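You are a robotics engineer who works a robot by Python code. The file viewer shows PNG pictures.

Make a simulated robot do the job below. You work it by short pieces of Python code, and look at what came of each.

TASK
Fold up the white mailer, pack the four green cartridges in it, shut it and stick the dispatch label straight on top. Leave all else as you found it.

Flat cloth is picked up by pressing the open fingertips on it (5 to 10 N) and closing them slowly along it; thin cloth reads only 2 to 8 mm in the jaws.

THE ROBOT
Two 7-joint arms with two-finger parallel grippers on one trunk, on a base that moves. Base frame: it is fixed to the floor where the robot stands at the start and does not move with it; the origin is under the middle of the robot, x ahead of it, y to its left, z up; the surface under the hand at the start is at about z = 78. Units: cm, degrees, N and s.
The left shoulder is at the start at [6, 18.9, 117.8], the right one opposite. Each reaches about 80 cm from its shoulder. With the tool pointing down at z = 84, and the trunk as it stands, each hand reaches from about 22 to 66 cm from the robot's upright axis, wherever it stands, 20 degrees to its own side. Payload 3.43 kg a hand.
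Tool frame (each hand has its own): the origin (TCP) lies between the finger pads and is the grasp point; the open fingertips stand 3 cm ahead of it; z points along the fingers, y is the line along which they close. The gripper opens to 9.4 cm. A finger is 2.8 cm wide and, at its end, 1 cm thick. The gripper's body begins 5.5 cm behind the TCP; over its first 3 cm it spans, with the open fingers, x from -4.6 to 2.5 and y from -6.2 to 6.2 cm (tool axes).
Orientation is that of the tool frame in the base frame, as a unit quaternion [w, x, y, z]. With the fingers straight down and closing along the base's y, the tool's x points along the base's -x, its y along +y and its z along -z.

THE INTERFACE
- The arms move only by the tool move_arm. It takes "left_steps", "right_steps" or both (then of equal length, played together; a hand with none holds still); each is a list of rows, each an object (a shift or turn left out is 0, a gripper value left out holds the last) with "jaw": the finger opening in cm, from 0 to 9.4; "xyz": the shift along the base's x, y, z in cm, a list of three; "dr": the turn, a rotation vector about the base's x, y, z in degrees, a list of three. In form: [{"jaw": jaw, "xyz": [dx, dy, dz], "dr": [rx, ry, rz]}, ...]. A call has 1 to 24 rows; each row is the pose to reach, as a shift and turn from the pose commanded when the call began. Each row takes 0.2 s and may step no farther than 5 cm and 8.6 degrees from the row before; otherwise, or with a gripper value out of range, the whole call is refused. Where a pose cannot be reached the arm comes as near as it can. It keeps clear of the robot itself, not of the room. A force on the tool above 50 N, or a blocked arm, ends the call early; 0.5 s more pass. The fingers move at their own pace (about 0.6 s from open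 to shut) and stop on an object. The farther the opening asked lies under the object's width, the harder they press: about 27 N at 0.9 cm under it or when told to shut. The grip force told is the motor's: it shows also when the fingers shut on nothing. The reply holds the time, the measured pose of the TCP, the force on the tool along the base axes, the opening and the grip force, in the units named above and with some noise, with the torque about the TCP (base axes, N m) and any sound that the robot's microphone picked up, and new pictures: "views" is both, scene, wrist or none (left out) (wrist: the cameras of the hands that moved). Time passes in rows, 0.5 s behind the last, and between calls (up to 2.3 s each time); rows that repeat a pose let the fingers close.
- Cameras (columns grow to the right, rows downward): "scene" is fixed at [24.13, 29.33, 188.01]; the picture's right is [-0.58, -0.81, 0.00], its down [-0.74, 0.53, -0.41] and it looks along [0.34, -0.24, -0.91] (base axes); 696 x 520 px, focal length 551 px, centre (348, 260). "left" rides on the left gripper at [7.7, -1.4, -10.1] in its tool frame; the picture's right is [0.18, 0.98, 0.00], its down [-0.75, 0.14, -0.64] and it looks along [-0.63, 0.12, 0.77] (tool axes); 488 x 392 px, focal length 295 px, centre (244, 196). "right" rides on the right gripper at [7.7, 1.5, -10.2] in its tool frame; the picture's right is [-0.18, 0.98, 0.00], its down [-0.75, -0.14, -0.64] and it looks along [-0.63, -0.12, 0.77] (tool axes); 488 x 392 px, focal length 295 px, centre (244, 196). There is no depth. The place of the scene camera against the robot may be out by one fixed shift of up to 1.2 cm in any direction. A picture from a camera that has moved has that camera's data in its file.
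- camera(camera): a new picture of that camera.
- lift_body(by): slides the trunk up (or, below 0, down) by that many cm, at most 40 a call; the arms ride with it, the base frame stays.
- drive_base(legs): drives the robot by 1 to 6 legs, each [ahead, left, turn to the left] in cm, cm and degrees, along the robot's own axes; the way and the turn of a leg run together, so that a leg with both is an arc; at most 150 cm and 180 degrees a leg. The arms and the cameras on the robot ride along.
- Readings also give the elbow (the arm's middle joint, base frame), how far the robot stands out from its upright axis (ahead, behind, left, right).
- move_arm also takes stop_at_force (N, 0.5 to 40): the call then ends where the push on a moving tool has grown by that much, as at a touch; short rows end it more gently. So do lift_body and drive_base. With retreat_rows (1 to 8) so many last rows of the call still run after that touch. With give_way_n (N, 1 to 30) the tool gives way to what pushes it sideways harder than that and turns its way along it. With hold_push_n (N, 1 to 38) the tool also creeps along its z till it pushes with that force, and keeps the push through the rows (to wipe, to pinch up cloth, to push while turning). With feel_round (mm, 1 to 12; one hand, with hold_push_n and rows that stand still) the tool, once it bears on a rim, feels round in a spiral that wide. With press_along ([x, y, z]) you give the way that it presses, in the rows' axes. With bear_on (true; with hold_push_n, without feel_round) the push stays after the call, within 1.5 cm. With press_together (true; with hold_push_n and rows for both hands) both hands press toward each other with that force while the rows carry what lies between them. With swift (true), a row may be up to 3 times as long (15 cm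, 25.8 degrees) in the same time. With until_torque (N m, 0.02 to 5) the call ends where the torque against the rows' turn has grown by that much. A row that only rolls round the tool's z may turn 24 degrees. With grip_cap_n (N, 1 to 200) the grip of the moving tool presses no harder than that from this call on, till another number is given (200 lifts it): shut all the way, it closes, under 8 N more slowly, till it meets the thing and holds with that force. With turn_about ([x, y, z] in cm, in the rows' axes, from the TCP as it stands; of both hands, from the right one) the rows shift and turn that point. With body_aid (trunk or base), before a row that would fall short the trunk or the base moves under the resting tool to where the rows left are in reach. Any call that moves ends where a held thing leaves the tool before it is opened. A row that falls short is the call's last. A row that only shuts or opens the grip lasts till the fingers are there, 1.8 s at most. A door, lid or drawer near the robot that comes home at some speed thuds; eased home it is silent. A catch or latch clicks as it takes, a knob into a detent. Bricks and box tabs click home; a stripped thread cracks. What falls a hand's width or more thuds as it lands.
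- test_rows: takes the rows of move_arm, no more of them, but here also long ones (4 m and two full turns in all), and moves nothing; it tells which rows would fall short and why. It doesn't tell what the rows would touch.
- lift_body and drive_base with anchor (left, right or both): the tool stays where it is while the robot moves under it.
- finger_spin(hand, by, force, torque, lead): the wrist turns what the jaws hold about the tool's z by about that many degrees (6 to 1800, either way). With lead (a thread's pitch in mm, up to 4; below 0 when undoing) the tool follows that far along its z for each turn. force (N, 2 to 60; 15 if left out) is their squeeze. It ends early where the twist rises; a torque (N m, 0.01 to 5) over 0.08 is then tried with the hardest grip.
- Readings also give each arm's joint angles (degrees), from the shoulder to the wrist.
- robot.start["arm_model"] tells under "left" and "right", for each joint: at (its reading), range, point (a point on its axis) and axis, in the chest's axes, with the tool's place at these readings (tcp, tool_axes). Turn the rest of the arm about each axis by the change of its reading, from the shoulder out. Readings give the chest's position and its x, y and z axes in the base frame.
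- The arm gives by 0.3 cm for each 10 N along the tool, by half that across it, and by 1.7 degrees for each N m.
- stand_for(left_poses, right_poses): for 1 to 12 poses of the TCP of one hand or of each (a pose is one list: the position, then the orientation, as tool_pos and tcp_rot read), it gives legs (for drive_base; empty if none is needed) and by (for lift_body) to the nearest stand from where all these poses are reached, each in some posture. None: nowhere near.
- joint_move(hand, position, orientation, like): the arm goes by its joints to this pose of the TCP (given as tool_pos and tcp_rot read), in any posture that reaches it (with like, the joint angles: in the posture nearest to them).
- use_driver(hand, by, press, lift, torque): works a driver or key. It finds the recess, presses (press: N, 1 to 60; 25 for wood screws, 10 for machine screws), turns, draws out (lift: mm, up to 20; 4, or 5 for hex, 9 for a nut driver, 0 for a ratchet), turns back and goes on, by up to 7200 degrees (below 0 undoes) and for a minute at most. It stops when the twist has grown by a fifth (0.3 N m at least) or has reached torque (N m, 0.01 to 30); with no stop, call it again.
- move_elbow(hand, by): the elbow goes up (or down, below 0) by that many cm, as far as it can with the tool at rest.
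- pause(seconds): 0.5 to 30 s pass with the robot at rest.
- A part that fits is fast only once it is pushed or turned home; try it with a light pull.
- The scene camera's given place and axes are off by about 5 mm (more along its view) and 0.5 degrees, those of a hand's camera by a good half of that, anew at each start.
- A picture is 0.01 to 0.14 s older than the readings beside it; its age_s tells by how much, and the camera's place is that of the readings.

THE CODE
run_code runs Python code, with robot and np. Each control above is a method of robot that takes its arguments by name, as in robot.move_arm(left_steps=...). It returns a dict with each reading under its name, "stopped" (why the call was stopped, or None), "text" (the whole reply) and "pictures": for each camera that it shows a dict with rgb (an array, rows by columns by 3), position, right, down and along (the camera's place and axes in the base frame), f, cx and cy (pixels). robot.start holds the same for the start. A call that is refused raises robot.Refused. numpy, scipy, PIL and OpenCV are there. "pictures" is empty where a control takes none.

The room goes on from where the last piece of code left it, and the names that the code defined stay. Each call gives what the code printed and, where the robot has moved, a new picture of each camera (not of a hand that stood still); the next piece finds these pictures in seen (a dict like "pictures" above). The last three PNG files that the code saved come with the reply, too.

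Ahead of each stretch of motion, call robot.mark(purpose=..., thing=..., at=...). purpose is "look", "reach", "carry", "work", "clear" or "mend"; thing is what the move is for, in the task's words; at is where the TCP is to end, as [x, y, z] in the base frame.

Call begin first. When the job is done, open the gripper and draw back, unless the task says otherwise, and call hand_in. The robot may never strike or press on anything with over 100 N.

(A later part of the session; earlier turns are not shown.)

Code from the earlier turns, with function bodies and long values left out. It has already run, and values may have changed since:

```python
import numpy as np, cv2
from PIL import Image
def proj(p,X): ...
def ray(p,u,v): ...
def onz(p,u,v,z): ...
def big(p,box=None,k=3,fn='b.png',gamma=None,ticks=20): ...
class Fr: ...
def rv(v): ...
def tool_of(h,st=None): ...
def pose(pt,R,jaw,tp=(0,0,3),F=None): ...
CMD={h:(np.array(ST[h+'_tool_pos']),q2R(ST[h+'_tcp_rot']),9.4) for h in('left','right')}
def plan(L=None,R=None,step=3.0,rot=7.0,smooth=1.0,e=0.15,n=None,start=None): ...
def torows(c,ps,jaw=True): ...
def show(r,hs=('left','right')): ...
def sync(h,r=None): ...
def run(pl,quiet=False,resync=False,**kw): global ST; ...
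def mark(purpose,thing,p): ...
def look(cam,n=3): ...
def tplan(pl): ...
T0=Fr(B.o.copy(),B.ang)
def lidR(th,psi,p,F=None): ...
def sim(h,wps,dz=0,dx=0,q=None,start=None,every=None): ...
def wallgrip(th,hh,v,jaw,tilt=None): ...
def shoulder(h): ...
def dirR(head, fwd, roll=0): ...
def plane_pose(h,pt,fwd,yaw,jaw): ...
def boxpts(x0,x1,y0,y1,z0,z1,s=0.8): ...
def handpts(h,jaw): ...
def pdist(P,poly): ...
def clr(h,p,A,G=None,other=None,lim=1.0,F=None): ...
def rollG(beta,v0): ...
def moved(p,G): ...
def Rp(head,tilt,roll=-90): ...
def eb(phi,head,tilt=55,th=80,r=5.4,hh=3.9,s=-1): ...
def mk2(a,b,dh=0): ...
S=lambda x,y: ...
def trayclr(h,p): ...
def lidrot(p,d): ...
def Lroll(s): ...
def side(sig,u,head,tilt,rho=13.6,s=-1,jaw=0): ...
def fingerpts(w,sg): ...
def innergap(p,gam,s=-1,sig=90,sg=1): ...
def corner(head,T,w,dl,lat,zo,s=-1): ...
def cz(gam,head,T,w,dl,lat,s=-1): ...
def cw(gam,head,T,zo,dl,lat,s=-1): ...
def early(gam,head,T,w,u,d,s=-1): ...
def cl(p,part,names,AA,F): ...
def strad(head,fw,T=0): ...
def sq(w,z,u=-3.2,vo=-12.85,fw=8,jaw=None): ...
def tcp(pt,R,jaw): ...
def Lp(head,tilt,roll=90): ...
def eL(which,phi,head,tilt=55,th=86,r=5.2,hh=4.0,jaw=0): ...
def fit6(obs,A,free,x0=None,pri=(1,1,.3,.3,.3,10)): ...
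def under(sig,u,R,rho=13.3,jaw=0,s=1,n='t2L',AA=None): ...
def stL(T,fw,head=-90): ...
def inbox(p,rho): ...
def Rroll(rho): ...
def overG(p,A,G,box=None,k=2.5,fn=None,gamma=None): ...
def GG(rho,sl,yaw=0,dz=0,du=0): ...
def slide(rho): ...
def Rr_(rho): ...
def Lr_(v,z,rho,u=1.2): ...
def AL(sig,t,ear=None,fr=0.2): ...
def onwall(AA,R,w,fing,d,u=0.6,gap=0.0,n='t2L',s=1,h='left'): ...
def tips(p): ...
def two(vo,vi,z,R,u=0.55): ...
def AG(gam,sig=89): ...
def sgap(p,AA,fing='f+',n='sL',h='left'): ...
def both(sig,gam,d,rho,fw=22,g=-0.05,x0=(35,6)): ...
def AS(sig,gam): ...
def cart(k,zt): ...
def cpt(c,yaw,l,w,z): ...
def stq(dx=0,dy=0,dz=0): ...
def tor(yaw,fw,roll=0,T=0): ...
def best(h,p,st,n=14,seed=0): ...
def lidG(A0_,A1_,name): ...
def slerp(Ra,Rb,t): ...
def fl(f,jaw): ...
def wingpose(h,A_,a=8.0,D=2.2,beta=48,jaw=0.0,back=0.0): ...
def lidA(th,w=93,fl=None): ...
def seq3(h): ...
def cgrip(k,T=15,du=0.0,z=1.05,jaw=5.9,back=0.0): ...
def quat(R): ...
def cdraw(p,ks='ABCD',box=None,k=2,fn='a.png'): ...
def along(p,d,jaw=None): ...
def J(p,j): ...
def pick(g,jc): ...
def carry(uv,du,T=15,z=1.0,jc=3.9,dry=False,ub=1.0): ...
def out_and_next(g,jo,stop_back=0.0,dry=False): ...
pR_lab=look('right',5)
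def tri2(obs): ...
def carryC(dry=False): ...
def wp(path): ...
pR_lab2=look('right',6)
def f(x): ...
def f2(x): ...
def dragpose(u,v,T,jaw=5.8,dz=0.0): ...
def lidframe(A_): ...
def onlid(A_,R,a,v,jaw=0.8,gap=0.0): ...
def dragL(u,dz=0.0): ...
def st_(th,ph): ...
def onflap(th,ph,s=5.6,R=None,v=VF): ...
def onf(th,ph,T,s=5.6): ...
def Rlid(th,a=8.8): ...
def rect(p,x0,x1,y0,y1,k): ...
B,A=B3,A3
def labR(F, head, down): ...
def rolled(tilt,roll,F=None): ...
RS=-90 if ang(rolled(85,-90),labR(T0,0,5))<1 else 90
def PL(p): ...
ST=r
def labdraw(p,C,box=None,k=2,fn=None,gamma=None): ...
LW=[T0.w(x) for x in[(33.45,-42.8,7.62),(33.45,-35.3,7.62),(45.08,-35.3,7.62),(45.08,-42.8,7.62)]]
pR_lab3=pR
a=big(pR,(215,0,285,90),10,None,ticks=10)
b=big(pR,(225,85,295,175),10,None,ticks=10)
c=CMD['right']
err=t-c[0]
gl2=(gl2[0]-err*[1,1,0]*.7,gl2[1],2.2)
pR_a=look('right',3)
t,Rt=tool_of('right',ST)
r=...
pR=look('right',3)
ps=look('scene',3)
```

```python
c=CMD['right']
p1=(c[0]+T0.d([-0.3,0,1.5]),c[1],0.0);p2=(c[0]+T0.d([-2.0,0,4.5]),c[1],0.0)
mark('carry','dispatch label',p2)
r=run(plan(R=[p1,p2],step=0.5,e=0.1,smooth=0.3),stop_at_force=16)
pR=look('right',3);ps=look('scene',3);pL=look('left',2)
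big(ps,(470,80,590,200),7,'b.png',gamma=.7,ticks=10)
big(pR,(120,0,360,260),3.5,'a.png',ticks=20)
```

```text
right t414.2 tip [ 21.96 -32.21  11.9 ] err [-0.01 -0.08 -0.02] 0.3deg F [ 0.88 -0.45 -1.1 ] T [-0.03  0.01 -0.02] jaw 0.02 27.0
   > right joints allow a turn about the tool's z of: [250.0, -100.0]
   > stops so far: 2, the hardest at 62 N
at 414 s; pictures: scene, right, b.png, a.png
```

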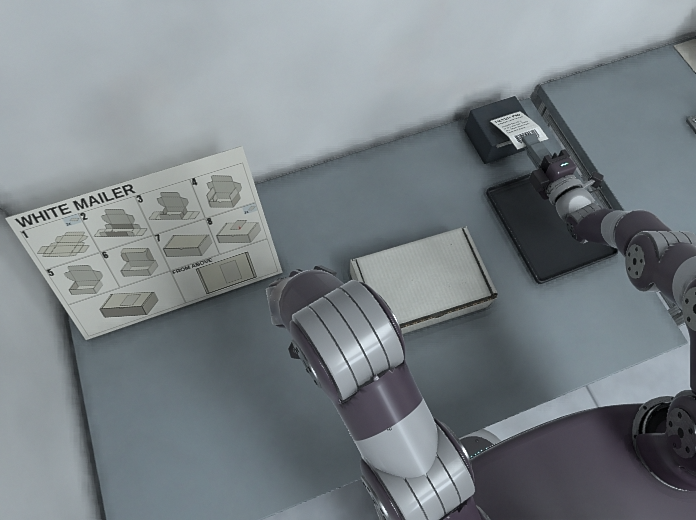

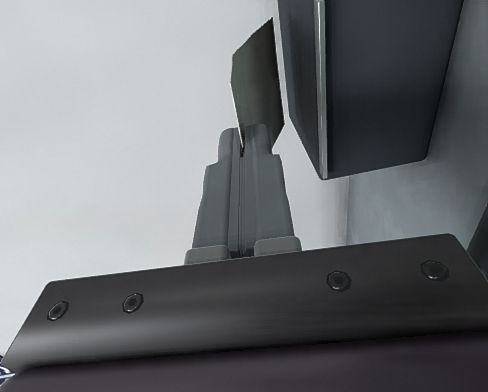

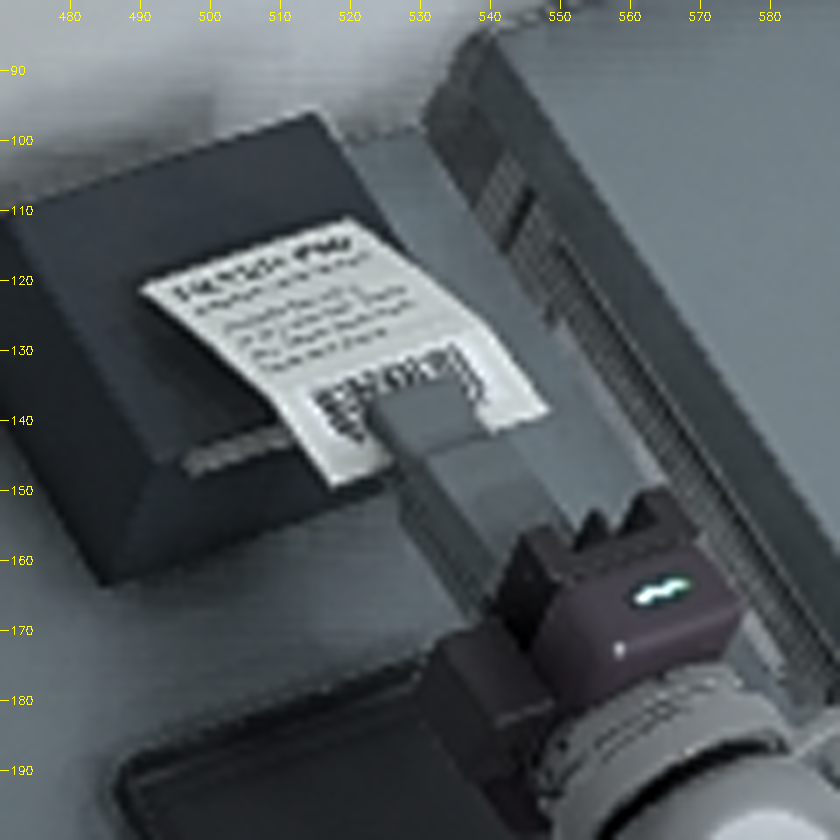

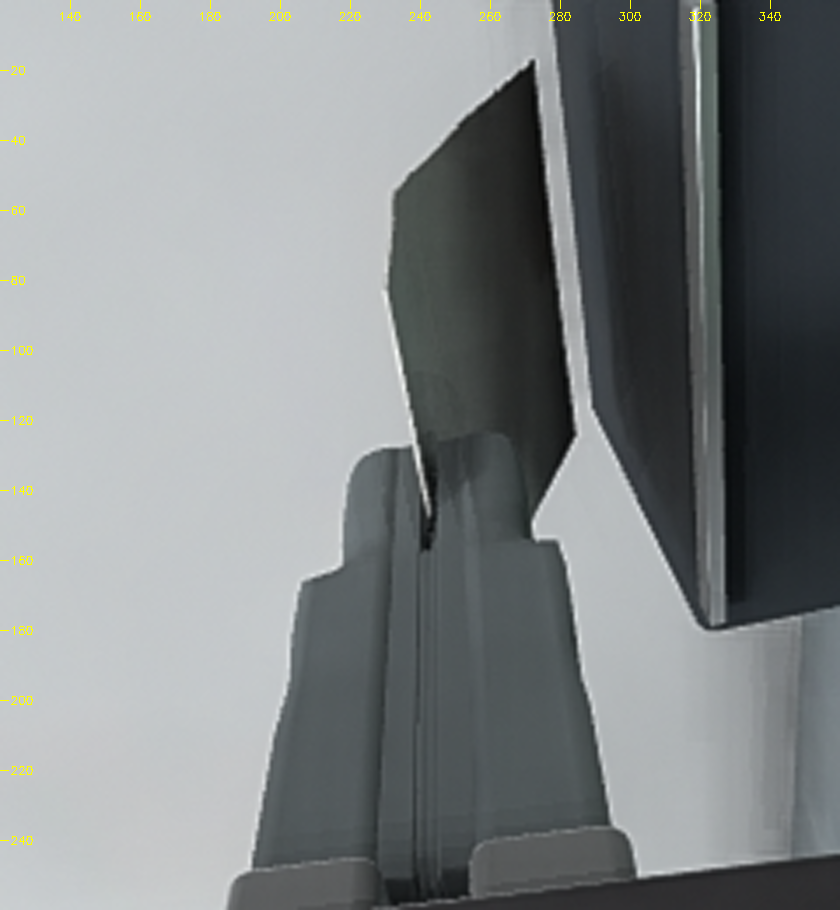

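```python
t,Rt=tool_of('right',ST)
ps=look('scene',6);pR=look('right',5)
def toolc(X): return (Rt.T@(X-t)).round(2)
for k,o in dict(farR=[(ps,(520,111)),(pR,(272.5,17))],farL=[(ps,(490,121)),(pR,(284.5,124))],hingeR=[(ps,(539.5,126.5)),(pR,(232.7,55))],nearR=[(ps,(548.7,138.5)),(pR,(230.5,82))]).items():
    X,res=tri2(o);print(k,X,toolc(T0.w(X)),np.array(res).tolist())
def onplane(p,px,o,n):
    d=ray(p,*px);return p['position']+d*((o-p['position'])@n)/(d@n)
for k,px in dict(nearR=(548.7,138.5),nearL=(517.3,149.5),hingeR=(539.5,126.5),hingeL=(509.7,137)).items(): print(k,toolc(onplane(ps,px,t,Rt[:,1])))
print([proj(ps,t+Rt@[a,-0.9,3]).round(1) for a in(1.4,-1.4)])
big(ps,(480,100,560,160),12,'b.png',gamma=.8,ticks=5)
print(T0.dl(Rt[:,0]),T0.dl(Rt[:,1]),T0.dl(Rt[:,2]))
```

```text
farR [ 42.42 -43.04   8.75] [ 3.91  2.4  11.84] [[-0.2, 0.2], [-0.8, -0.8]]
farL [ 42.48 -35.5    8.65] [-3.63  2.48 11.95] [[0.1, -0.1], [0.4, 0.3]]
hingeR [ 35.35 -43.1   11.67] [3.94 0.1  4.54] [[-0.2, 0.2], [-1.0, -1.0]]
nearR [ 31.66 -43.17  11.95] [3.99 0.14 0.84] [[-0.3, 0.3], [-2.0, -1.7]]
nearR [4.   0.   0.81]
nearL [-3.7  -0.    0.73]
hingeR [ 3.94 -0.    4.51]
hingeL [-3.48  0.    4.39]
[array([534., 132.]), array([522.5, 135.9])]
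[ 0.01 -1.    0.  ] [-0.09 -0.   -1.  ] [ 1.    0.01 -0.09]
at 414 s; pictures: b.png
```

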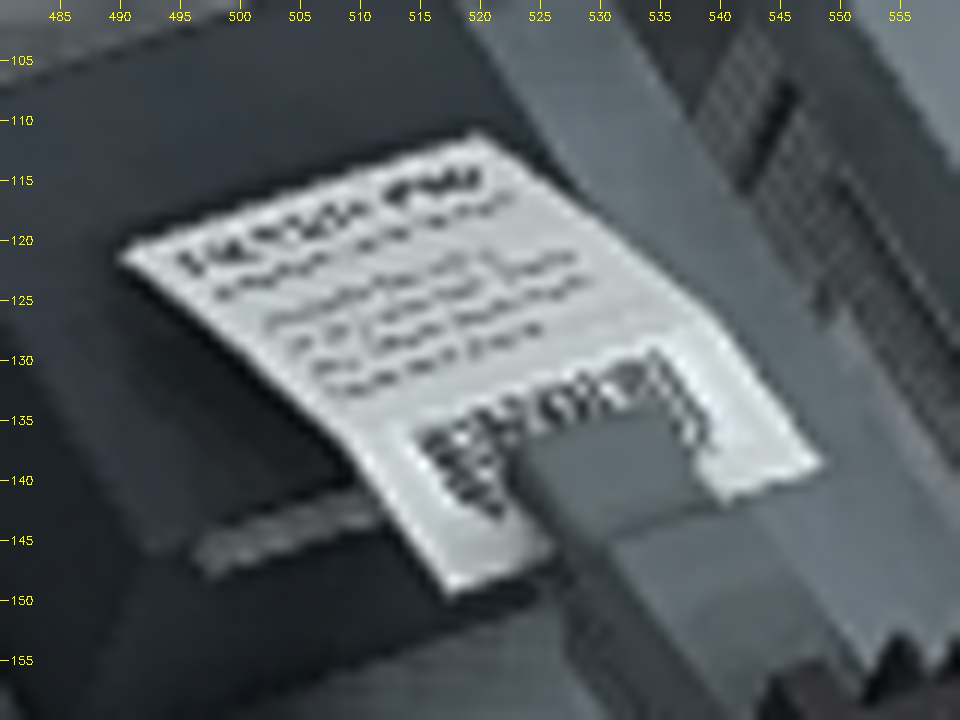

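```python
def layp(al,h,du,jaw=0.0,v=-1.95,uf=5.72): return pose([uf-du,v,7.8+h],rolled(90-al,-RS,B),jaw)
c=CMD['right']
hov=layp(10,5.0,8.62)
ws=[(c[0]+T0.d([-7,3,1.5]),c[1],0.0),pose([1.0,-16,14.5],rolled(82,-RS,B),0.0),layp(10,6.0,8.62),hov,layp(10,3.9,8.62),layp(22,1.0,9.44),along(layp(22,1.0,9.44),-3)]
print(robot.test_rows(right_steps=torows(c,ws))['text'])
sim('right',ws)
pressL=pose([2.5,-1.0,8.3],dirR(-50,25),0.0)
print(clr('left',pressL,A,other=layp(22,1.0,9.44),lim=2));sim('left',[along(pressL,-4),pressL])
```

```text
every row is in reach
[ 21.  39.  82.  37. -23. -65. -82.] err 0.0 J6 [ -9. -31.  15.] elb [-21. -27.  39.]
[ -8.  15.  95.  73.  11. -84. -90.] err 0.0 J6 [-22. -16.  18.] elb [-25. -16.  45.]
[-45.  19.  89.  68.  49. -78. -92.] err 0.0 J6 [-26.  -2.  18.] elb [-29.  -6.  45.]
[-45.  22.  89.  66.  49. -79. -92.] err 0.0 J6 [-26.  -2.  17.] elb [-29.  -5.  44.]
[-45.  25.  89.  64.  48. -79. -91.] err 0.0 J6 [-26.  -2.  16.] elb [-29.  -5.  43.]
[-44.  22.  87.  69.  48. -66. -92.] err 0.0 J6 [-26.  -2.  18.] elb [-29.  -5.  44.]
[-49.  17.  89.  74.  53. -68. -90.] err 0.0 J6 [-28.  -2.  19.] elb [-31.  -5.  46.]
{'f+/lid': 0.2, 'f-/lid': 0.2, 'other': 2.5}
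[ -17.   48.    1.  107. -103.  -15.   71.] err 0.0 J6 [-5.  8. 33.] elb [-19.  11.  56.]
[-19.  54.   3. 100. -97. -14.  66.] err 0.0 J6 [-4.  7. 30.] elb [-17.  10.  53.]
at 414 s; pictures: scene
```

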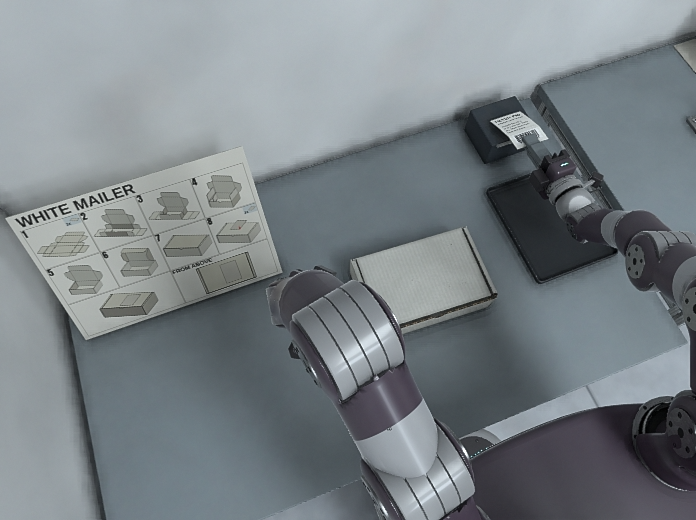

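```python
hov=layp(10,5.0,8.62)
ws=[(c[0]+T0.d([-6,3,2.0]),c[1],0.0),pose([1.0,-16,14.8],rolled(82,-RS,B),0.0),pose([-2.7,-4.0,14.2],rolled(80,-RS,B),0.0),hov]
pl=plan(R=ws,step=2.8,e=0.3)
print([min(clr('right',p,A,other=CMD['left'],lim=3).values(),default=3) for p in pl['right']])
if tplan(pl):
    mark('carry','dispatch label',hov)
    r=run(pl);print(r['right_joint angles'])
ps=look('scene',8);pR=look('right',4);pL=look('left',4)
LT=[B.w(x) for x in[(-5.88,-5.8,7.65),(-5.88,1.7,7.65),(5.72,1.7,7.8),(5.72,-5.8,7.8)]]
labdraw(ps,LT,(345,215,515,345),7,'a.png',.9)
Image.fromarray(np.hstack([labdraw(pL,LT,None,1.5),labdraw(pR,LT,None,1.5)])).save('b.png')
```

```text
[3, 3, 3, 3, 3, 3, 3, 3, 3, 3, 3, 2.2, 1.9, 2.2, 2.4, 2.9, 3, 3, 3, 3, 3, 3]
22 every row is in reach
right t419.7 tip [-2.89 -2.02 12.89] err [ 0.01 -0.07  0.1 ] 0.3deg F [-0.03  0.41  0.2 ] T [-0.02  0.    0.02] jaw 0.02 27.0
   > right joints allow a turn about the tool's z of: [260.0, -90.0]
   > stops so far: 2, the hardest at 62 N
[-45.3, 29.4, 78.4, 75.2, 48.0, -82.0, -87.5]
at 420 s; pictures: scene, right, a.png, b.png
```

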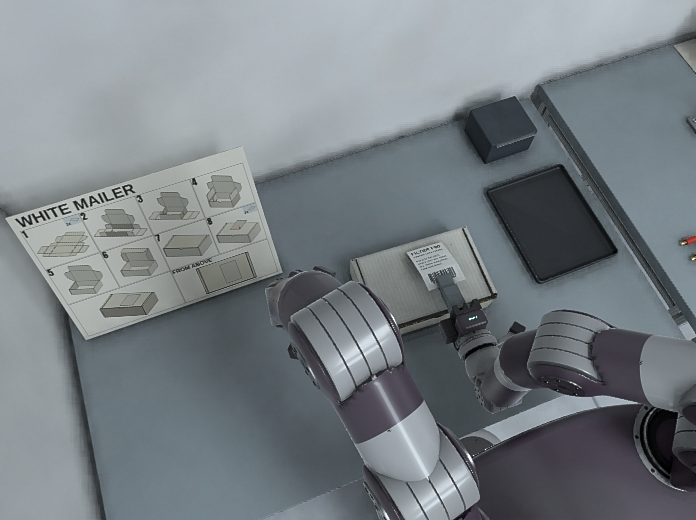

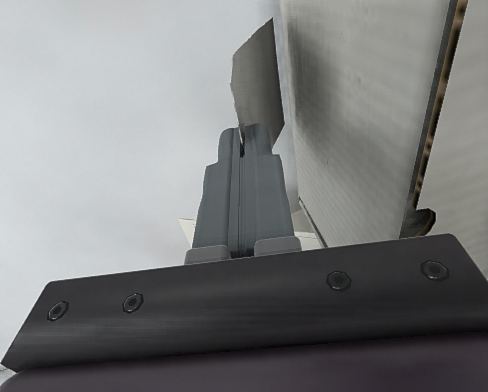

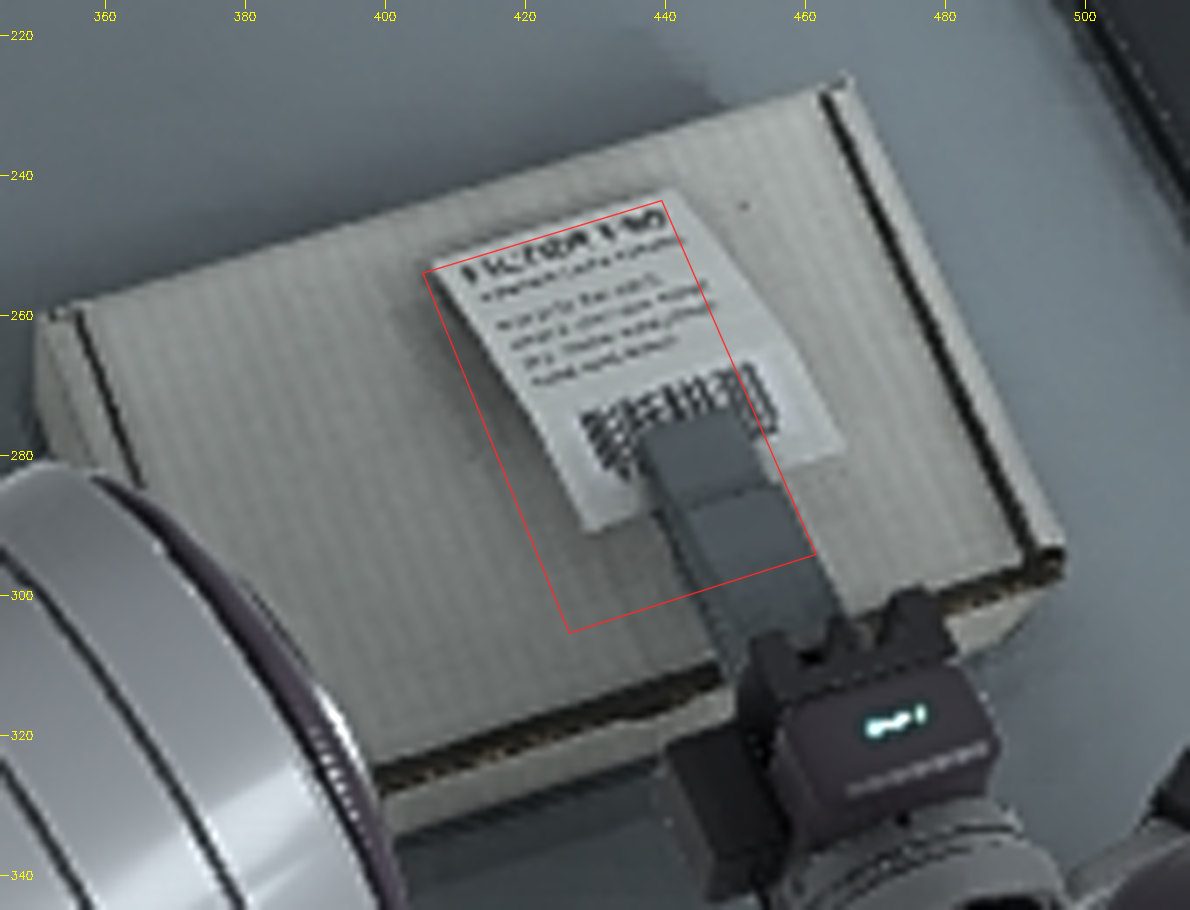

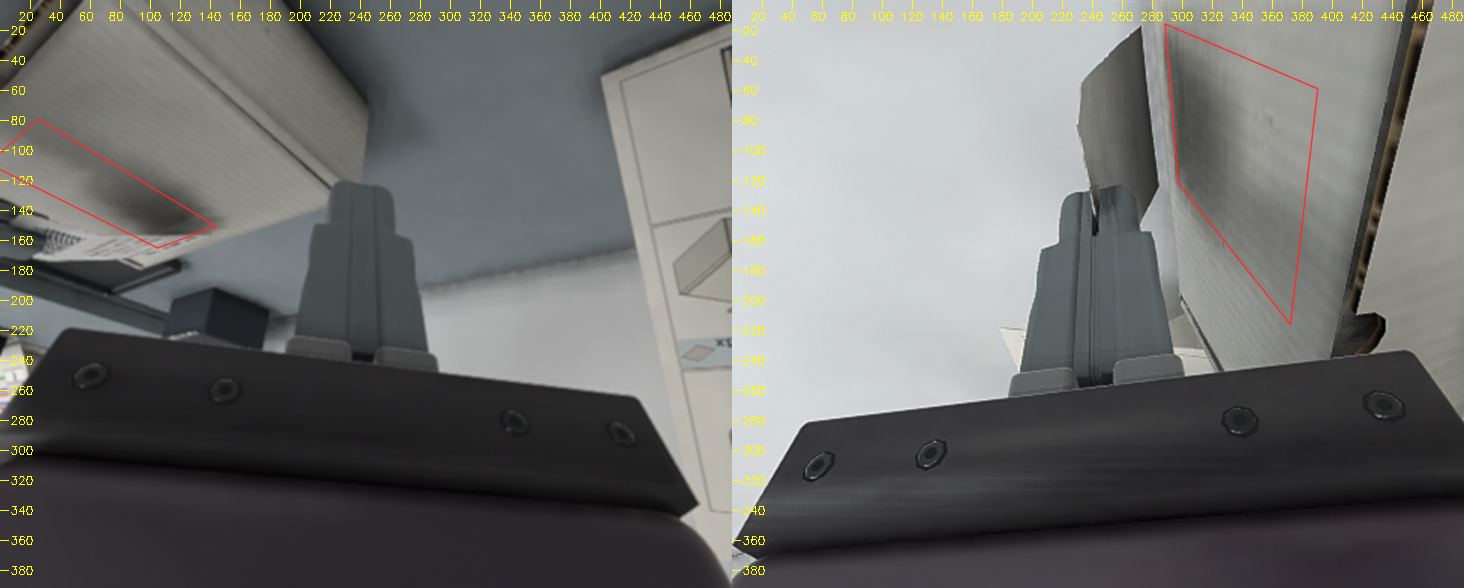

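```python
g=np.asarray(ps['rgb']).astype(float).mean(2)
from scipy.ndimage import map_coordinates
def edge(p0,p1,kind,w=3.0,n=24,img=None):
    img=g if img is None else img
    p0=np.array(p0,float);p1=np.array(p1,float);d=(p1-p0)/np.linalg.norm(p1-p0);nn=np.array([-d[1],d[0]]);P=[]
    s=np.arange(-w,w+.01,.1)
    for t_ in np.linspace(0,1,n):
        c_=p0+(p1-p0)*t_;Q=c_+s[:,None]*nn;v=map_coordinates(img,[Q[:,1]-.5,Q[:,0]-.5],order=3)
        if kind=='dark': wt=np.clip(np.percentile(v,50)-v,0,None)**2
        else:
            dv=np.gradient(v)*(1 if kind=='up' else -1);wt=np.clip(dv-dv.max()*.5,0,None)
        P.append(c_+nn*(wt@s)/wt.sum())
    return np.array(P)
def lineB(P,z0,z1=None,pic=None):
    z=np.linspace(z0,z0 if z1 is None else z1,len(P))
    X=np.array([B.l(onz(pic or ps,*p,78+zz)) for p,zz in zip(P,z)])[:,:2];m=X.mean(0);d=np.linalg.svd(X-m)[2][0]
    a=np.degrees(np.arctan2(d[1],d[0]));return m.round(2),round((a+45)%90-45,2)
print('lid back',lineB(edge((362,257),(458,228),'up'),7.85))
print('lid front',lineB(edge((402,324.3),(445,310.7),'down',2),7.55))
print('right gap',lineB(edge((464.5,232),(490,290),'dark',2.5),7.8,7.6))
print('left gap',lineB(edge((357,262),(364.5,282),'dark',2.5),7.8))
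print('label far',lineB(edge((408.5,251.7),(438,242.6),'up',2),8.95))
for k,px,z in(('farL',(406.3,252.3),8.95),('farR',(441,241.5),8.95),('nearL',(429.2,291),13.2),('nearR',(466,279),13.2),('hingeL',(421.5,275),12.55)): print(k,B.l(onz(ps,*px,78+z)).round(2))
```

```text
lid back (array([ 7.8 , -0.16]), np.float64(-0.45))
lid front (array([-7.84,  3.08]), np.float64(-0.31))
right gap (array([ -0.22, -11.65]), np.float64(-0.37))
left gap (array([ 4.79, 11.7 ]), np.float64(-0.03))
label far (array([ 5.5 , -1.99]), np.float64(-0.36))
farL [5.55 1.68 8.95]
farR [ 5.6  -5.9   8.95]
nearL [-4.98  1.55 13.2 ]
nearR [-4.9  -5.98 13.2 ]
hingeL [-1.28  1.56 12.55]
at 420 s; pictures: none, as the robot has not moved
```

```python
Bl=Fr(B.w([0.2,0.1,0]),B.ang)
def lay(al,h,du,jaw=0.0):
    p=pose([5.72-du,-1.95,7.8+h],rolled(90-al,-RS,B),jaw,F=Bl)
    c0=B.w([0,-2.05,8]);Rz=rv([0,0,-0.6]);return (c0+Rz@(p[0]-c0),Rz@p[1],jaw)
ws=[lay(10,4.4,8.62),lay(10,3.85,8.66),lay(12,3.2,9.0),lay(14,2.6,9.22),lay(18,1.7,9.41),lay(22,0.95,9.46)]
mark('carry','dispatch label',ws[-1])
r=run(plan(R=ws,step=0.45,rot=2.0,e=0.15,smooth=0.3),stop_at_force=5)
ps=look('scene',8);pR=look('right',4);pL=look('left',4)
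labdraw(ps,LT,(345,215,515,345),7,'a.png',.9)
Image.fromarray(np.hstack([labdraw(pL,LT,None,1.5),big(pR,None,1.5,None)])).save('b.png')
```

```text
right t422.2 tip [-3.5  -1.91  8.77] err [ 0.04 -0.1   0.03] 0.1deg F [0.2  1.01 0.3 ] T [0.02 0.02 0.  ] jaw 0.02 27.6
   > right joints allow a turn about the tool's z of: [260.0, -90.0]
   > stops so far: 2, the hardest at 62 N
at 422 s; pictures: scene, right, a.png, b.png
```

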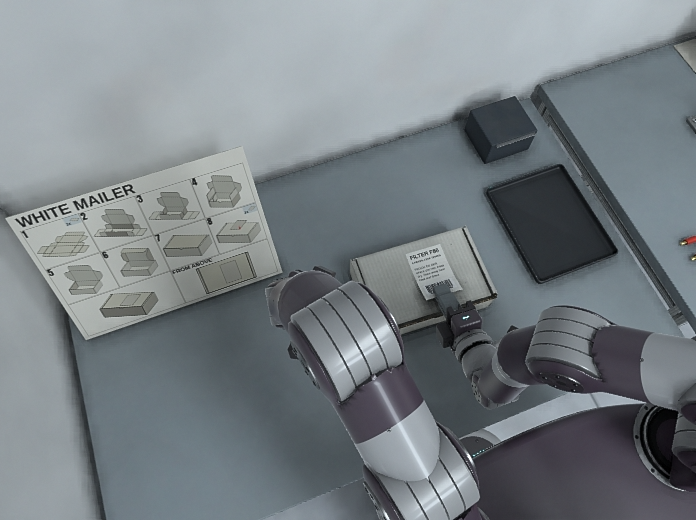

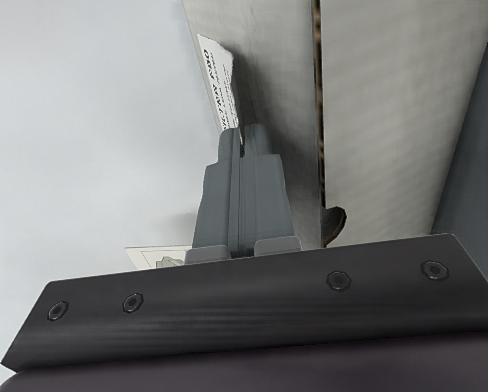

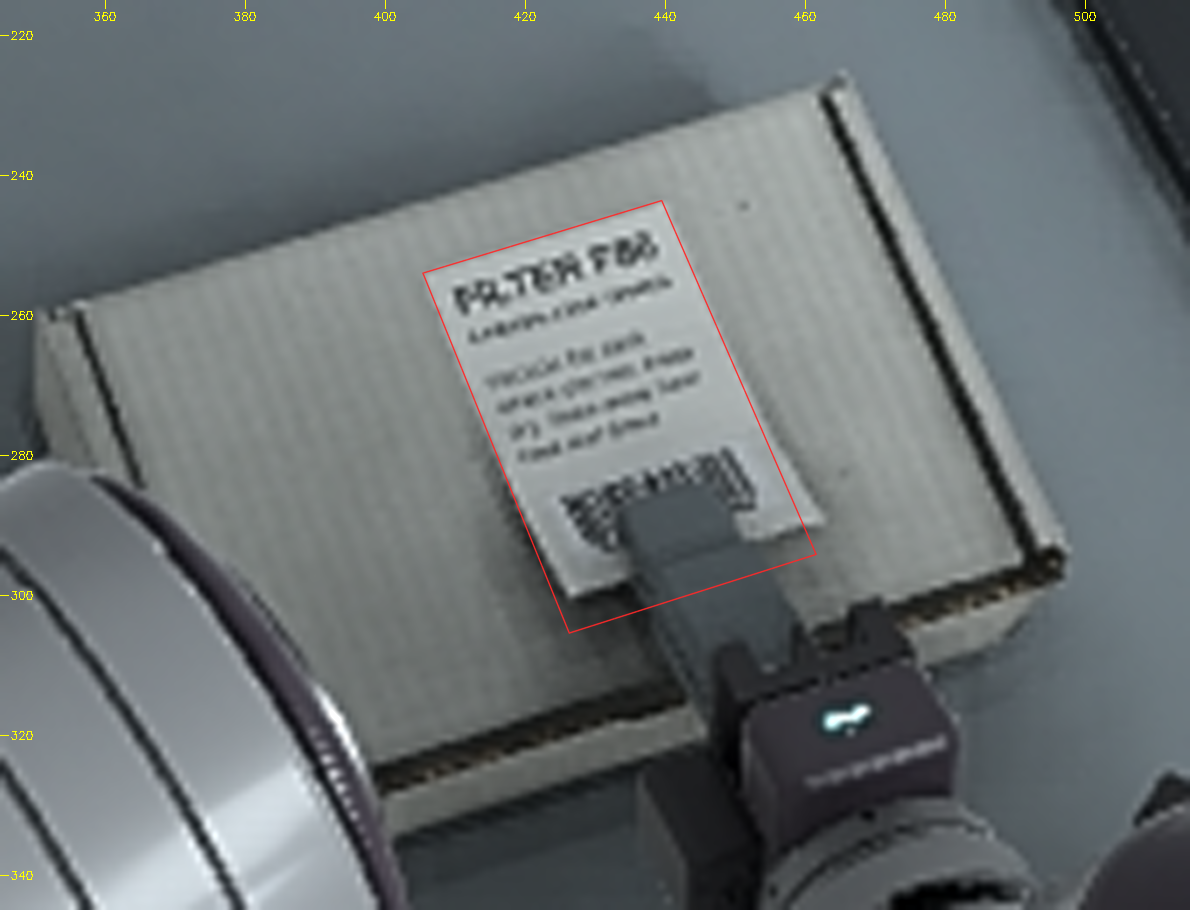

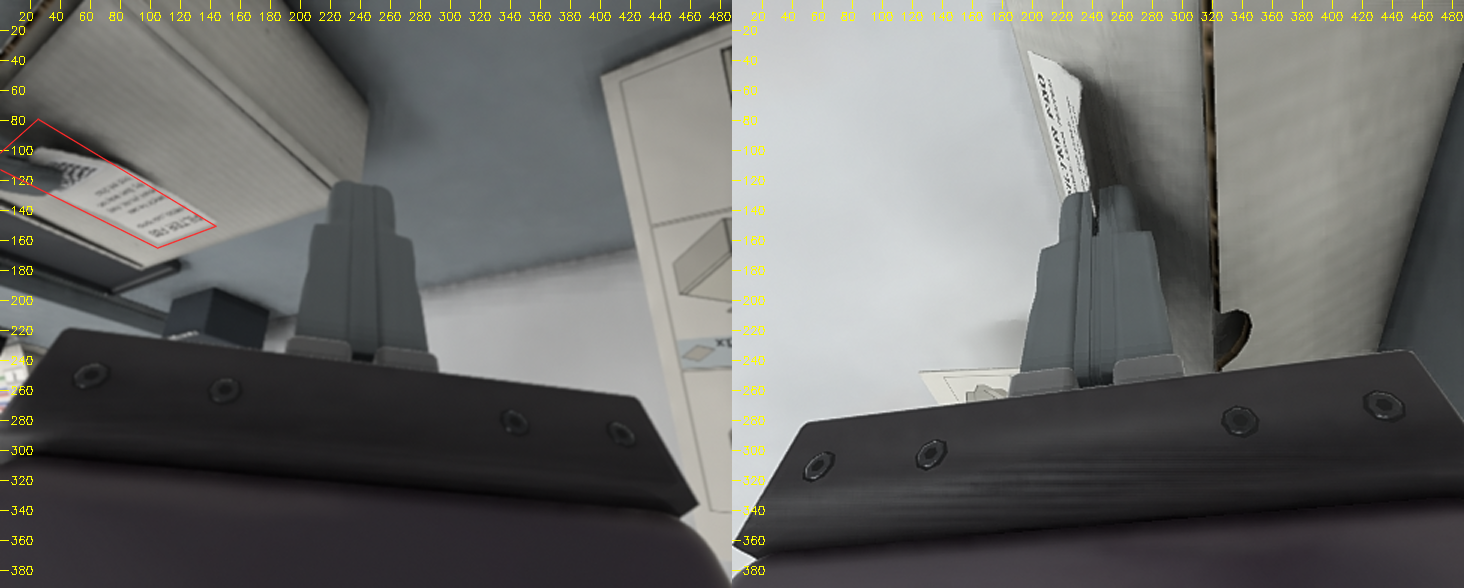

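```python
cL=CMD['left']
for hd,T in((-90,0),(-90,8),(-70,8),(-60,15)):
    p=pose([3.8,-2.05,7.8+1.4*np.sin(np.radians(T))],dirR(hd,T),0.0)
    print(hd,T,clr('left',p,A,other=CMD['right'],lim=2),robot.test_rows(left_steps=torows(cL,[along(p,-4),p,(p[0]+B.d([-8,0,0]),p[1],0)]))['text'])
    sim('left',[along(p,-4),p,(p[0]+B.d([-8,0,0]),p[1],0)])
def rectlab(p,z=7.85,k=70):
    X,Y=np.meshgrid(np.arange(2.2,-6.3,-1/k),np.arange(6.2,-3,-1/k))
    P=np.stack([Y,X,np.full(X.shape,z)],-1).reshape(-1,3)
    q=proj(p,B.w(P)).reshape(X.shape+(2,)).astype(np.float32)
    im=cv2.remap(np.asarray(p['rgb']).astype(np.float32).mean(2),q[...,0]-.5,q[...,1]-.5,cv2.INTER_LANCZOS4)
    lo,hi=np.percentile(im,[1,99]);return np.clip((im-lo)/(hi-lo)*255,0,255).astype(np.uint8)
Image.fromarray(np.hstack([rectlab(look('scene',12)),rectlab(look('left',8))])).save('a.png')
```

```text
-90 0 {'f+/lid': 0.2, 'f-/lid': 0.2} left hand would fall short: row 1, 2, 3 (row 1: joint 3, 5 at its end (1 is at the shoulder); short by 7.8 cm and 18.0 degrees; another posture of the arm reaches the last pose; with body_aid the robot looks for a place from which the rows are in reach)
[ -22.   64.  -12.   87. -164.  -38.   96.] err 5.7 J6 [ 3.  2. 34.] elb [-17.   9.  52.]
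[ -22.   69.  -12.   85. -164.  -35.   96.] err 5.3 J6 [ 2.  2. 31.] elb [-16.   8.  50.]
[ -27.   62.  -12.  106. -164.  -23.   99.] err 4.5 J6 [-5.  1. 31.] elb [-18.   7.  54.]
-90 8 {'f+/lid': 0.2, 'f-/lid': 0.2} left hand would fall short: row 1, 2, 3 (row 1: joint 3, 5 at its end (1 is at the shoulder); short by 1.3 cm and 4.0 degrees; another posture of the arm reaches the last pose; with body_aid the robot looks for a place from which the rows are in reach)
[ -21.   64.  -12.   85. -164.  -40.   96.] err 1.6 J6 [ 3.  3. 35.] elb [-17.   9.  52.]
[ -22.   70.  -12.   82. -164.  -38.   96.] err 1.4 J6 [ 3.  2. 31.] elb [-16.   9.  50.]
[ -26.   60.  -10.  103. -162.  -24.   97.] err 0.4 J6 [-4.  1. 31.] elb [-18.   7.  54.]
-70 8 {'f+/lid': 0.2, 'f-/lid': 0.2} left hand would fall short: row 1, 2, 3 (row 1: joint 3, 5 at its end (1 is at the shoulder); short by 2.3 cm and 4.0 degrees; another posture of the arm reaches the last pose; with body_aid the robot looks for a place from which the rows are in reach)
[ -21.   63.  -12.   89. -164.  -35.  115.] err 1.7 J6 [ 2.  3. 35.] elb [-17.   9.  53.]
[ -22.   69.  -12.   86. -164.  -33.  116.] err 1.6 J6 [ 2.  2. 31.] elb [-16.   8.  50.]
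[ -27.   59.  -10.  106. -163.  -20.  118.] err 0.6 J6 [-5.  1. 31.] elb [-19.   7.  54.]
-60 15 {'f+/lid': 0.2, 'f-/lid': 0.3} every row is in reach
[ -21.   56.   -5.   92. -157.  -27.  118.] err 0.0 J6 [ 0.  4. 35.] elb [-18.  10.  55.]
[ -21.   62.   -4.   88. -156.  -24.  117.] err 0.0 J6 [ 1.  3. 31.] elb [-16.   9.  51.]
[ -25.   48.    9.  102. -134.  -13.   97.] err 0.0 J6 [-7.  3. 31.] elb [-19.   8.  55.]
at 422 s; pictures: scene, a.png
```

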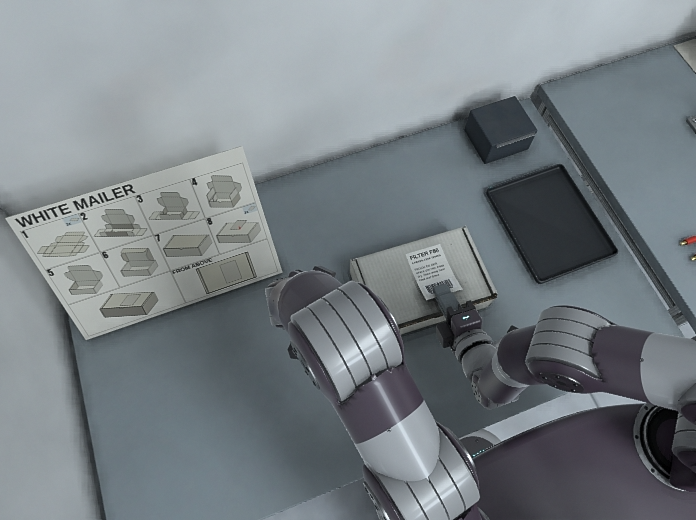

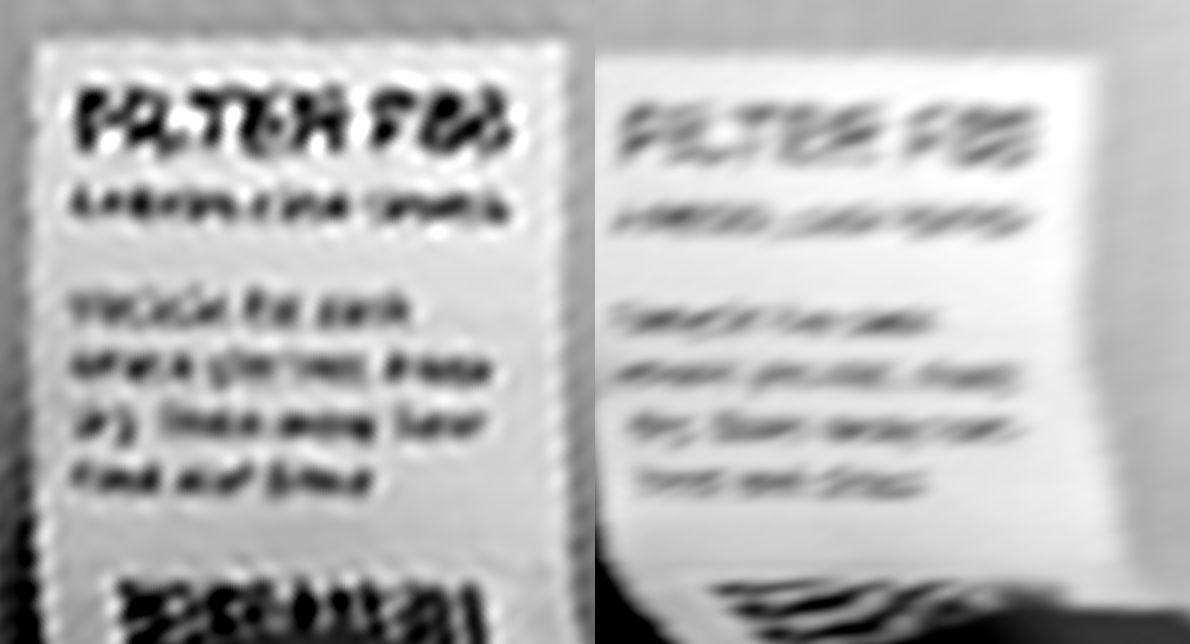

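```python
RP=dirR(-58,18)
def prs(u,v,dz=0.0): return pose([u,v,7.8+0.023*(u-6)+dz],RP,0.0,tp=(1.4,0,3))
ws=[pose([3.0,6,13.5],RP,0.0),prs(3.9,-2.05,2.5),prs(3.9,-2.05,0.8)]
pl=plan(L=ws,step=3.0,e=0.3)
print([min(clr('left',p,A,other=CMD['right'],lim=3).values(),default=3) for p in pl['left']])
if tplan(pl):
    mark('reach','dispatch label',ws[-1])
    r=run(pl)
    mark('work','dispatch label',prs(3.9,-2.05))
    r=run(plan(L=[prs(3.9,-2.05,-0.7)],step=0.25,e=0),stop_at_force=5)
    if r['stopped']:
        sync('right');c=CMD['left']
        r=run({'left':[c]*4},hold_push_n=10,press_along=[0,0,-1],resync=True)
pL=look('left',3);pR=look('right',3)
Image.fromarray(np.hstack([labdraw(pL,LT,None,1.5),big(pR,None,1.5,None)])).save('b.png')
```

```text
[3, 3, 3, 3, 3, 3, 3, 3, 3, 3.0, 2.2, 1.3, 0.9]
13 every row is in reach
left t425.1 tip [ 4.56 -3.3   8.8 ] err [-0.03 -0.1  -0.19] 0.5deg F [-0.63  0.01  0.1 ] T [-0.01  0.05  0.  ] jaw 0.01 19.7
   > left joints allow a turn about the tool's z of: [290.0, -60.0]
   > stops so far: 2, the hardest at 62 N
STOPPED: stopped in row 5 (left hand): the force on the tool changed by as much as was asked; the commanded pose now lies on the row's line, as far along as the tool got
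left t426.6 tip [ 4.68 -3.32  8.21] err [ 0.09 -0.12  0.72] 0.5deg F [ 0.78 -0.49  0.5 ] T [0. 0. 0.] jaw 0.01 19.8
   > left joints allow a turn about the tool's z of: [290.0, -60.0]
   > stops so far: 2, the hardest at 62 N
   > stopped in row 5 (left hand): the force on the tool changed by as much as was asked; the commanded pose now lies on the row's line, as far along as the tool got
left t427.6 tip [ 4.69 -3.33  8.19] err [-0.01 -0.01 -0.02] 0.3deg F [-0.95  2.01 10.1 ] T [ 0.1   0.03 -0.03] jaw 0.01 18.8
   > left joints allow a turn about the tool's z of: [290.0, -60.0]
   > stops so far: 2, the hardest at 62 N
at 428 s; pictures: scene, left, b.png
```

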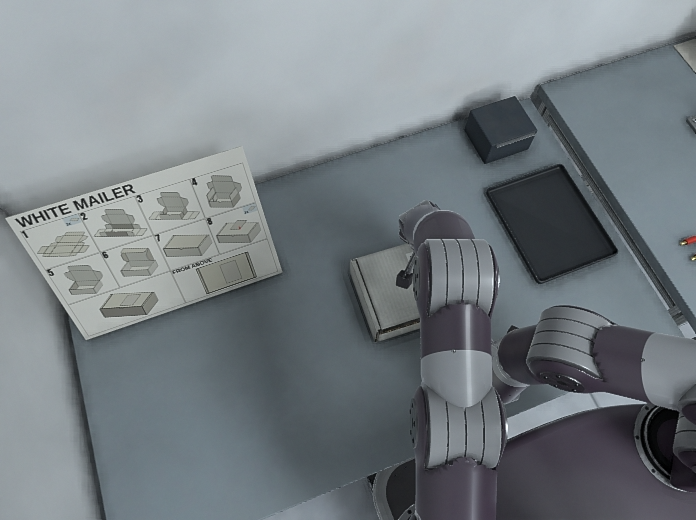

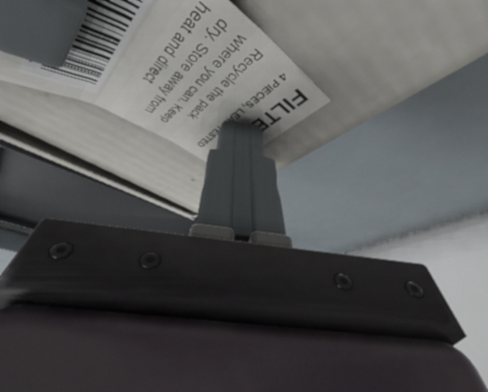

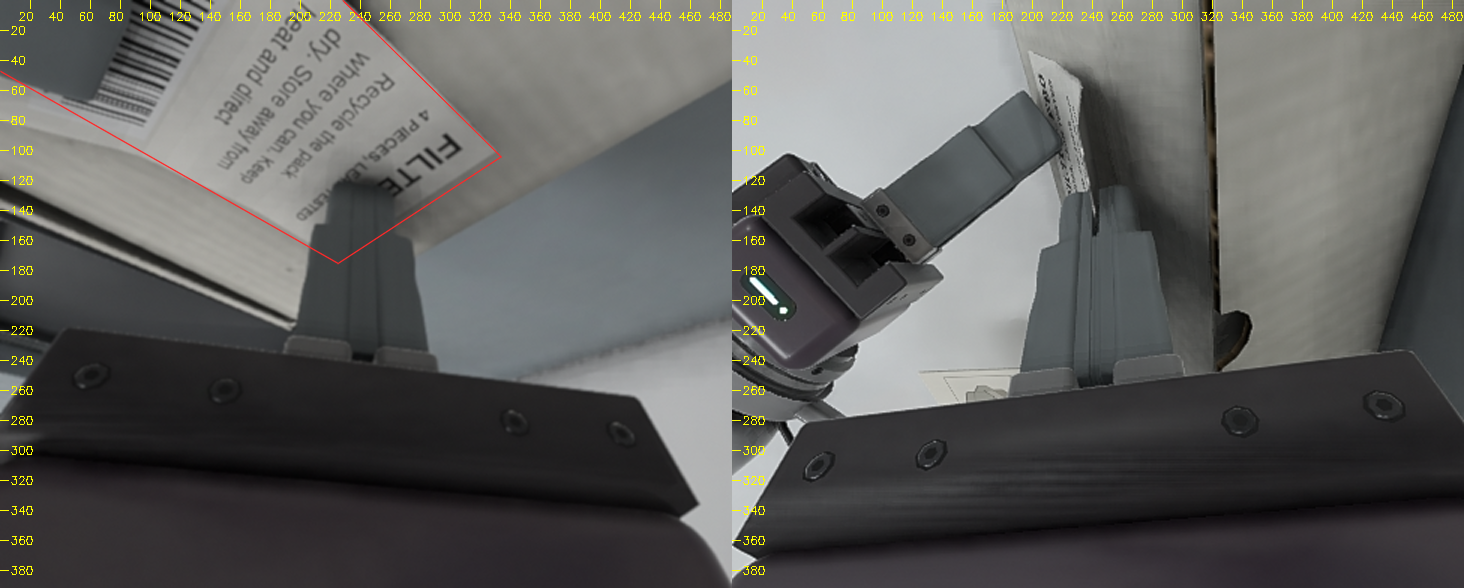

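```python
c=CMD['right'];up=np.array([0,0,1.])
a0=(c[0]+up*0.3,c[1],0.0);a1=(c[0]+up*0.5,c[1],0.9)
a2=along(a1,-1.0,0.9);a3=along(a1,-3.2,1.0)
restR=pose([-5.5,-24,19],rolled(68,-RS,B),6.0)
pl=plan(R=[a2,a3,pose([-7.6,-6,13.5],c[1],2.5),restR],step=2.6,e=0.3,smooth=0.5,start={'right':a1})
pl['right']=[a0,a1]+pl['right']
print([min(clr('right',p,A,other=CMD['left'],lim=3).values(),default=3) for p in pl['right']])
if tplan(pl):
    mark('clear','dispatch label',restR)
    r=run(pl);show(r,['left'])
pL=look('left',3)
labdraw(pL,LT,None,2,'b.png')
```

```text
[0.6, 0.6, 0.7, 1.0, 1.5, 2.2, 2.9, 3, 3, 3, 3, 3, 3, 3, 3, 3, 3, 3]
18 right hand would fall short: row 8, 9, 10 (row 8: the arm would meet the robot's body; short by 1.4 cm and 0.0 degrees; another posture of the arm reaches the last pose; with body_aid the robot looks for a place from which the rows are in reach)
at 428 s; pictures: scene, b.png
```

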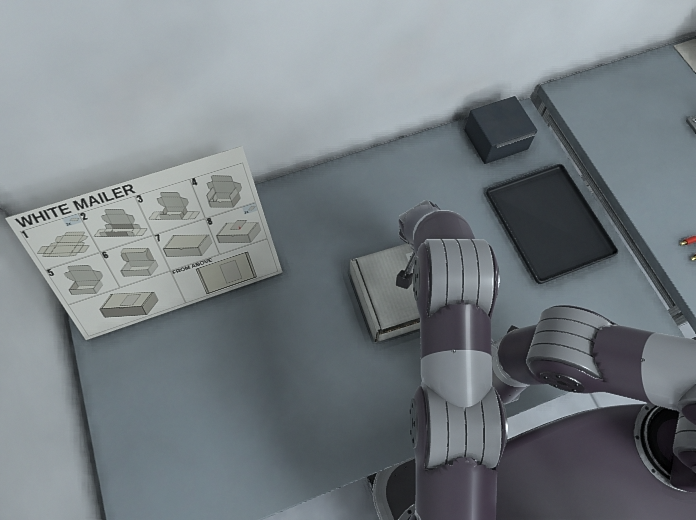

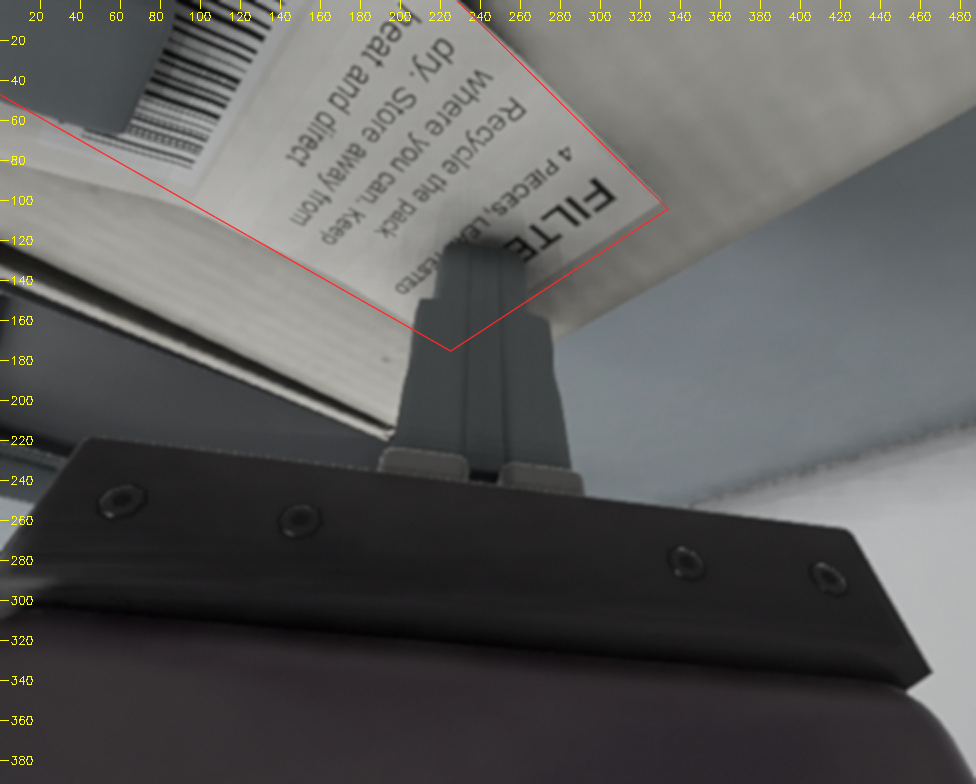

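```python
a3=along(a1,-2.9,1.0)
Rh=lambda hd,al: rv([0,0,hd])@rolled(90-al,-RS,B)
restR=pose([-1.0,-25,18],Rh(12,25),6.0)
pl=plan(R=[a2,a3,pose([-5.6,-7,13.0],Rh(6,24),2.5),restR],step=2.6,e=0.3,smooth=0.4,start={'right':a1})
pl['right']=[a0,a1]+pl['right']
print([B.l(p[0]+p[1][:,2]*3).round(1).tolist() for p in pl['right'][:10]])
if tplan(pl):
    mark('clear','dispatch label',restR)
    r=run(pl);show(r,['left'])
pL=look('left',3)
labdraw(pL,LT,None,2,'b.png')
```

```text
[[-3.6, -1.9, 9.1], [-3.6, -1.9, 9.3], [-3.8, -1.9, 9.4], [-4.6, -1.9, 9.7], [-5.7, -2.0, 10.2], [-6.1, -3.0, 11.0], [-5.9, -5.0, 12.0], [-5.5, -7.2, 13.0], [-5.0, -9.5, 13.7], [-4.4, -11.9, 14.3]]
18 every row is in reach
right t432.2 tip [ -1.   -24.72  18.07] err [-0.    0.26  0.06] 0.4deg F [ 1.01 -0.2  -0.2 ] T [-0.03  0.02  0.02] jaw 5.98 0.1
   > right joints allow a turn about the tool's z of: [270.0, -90.0]
   > stops so far: 2, the hardest at 62 N
left t432.2 tip [ 4.69 -3.33  8.19] err [ 0.   -0.01  0.  ] 0.2deg F [-1.02  1.88  9.3 ] T [ 0.15  0.02 -0.05] jaw 0.01 19.2
   > right joints allow a turn about the tool's z of: [270.0, -90.0]
   > stops so far: 2, the hardest at 62 N
at 432 s; pictures: scene, right, b.png
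```

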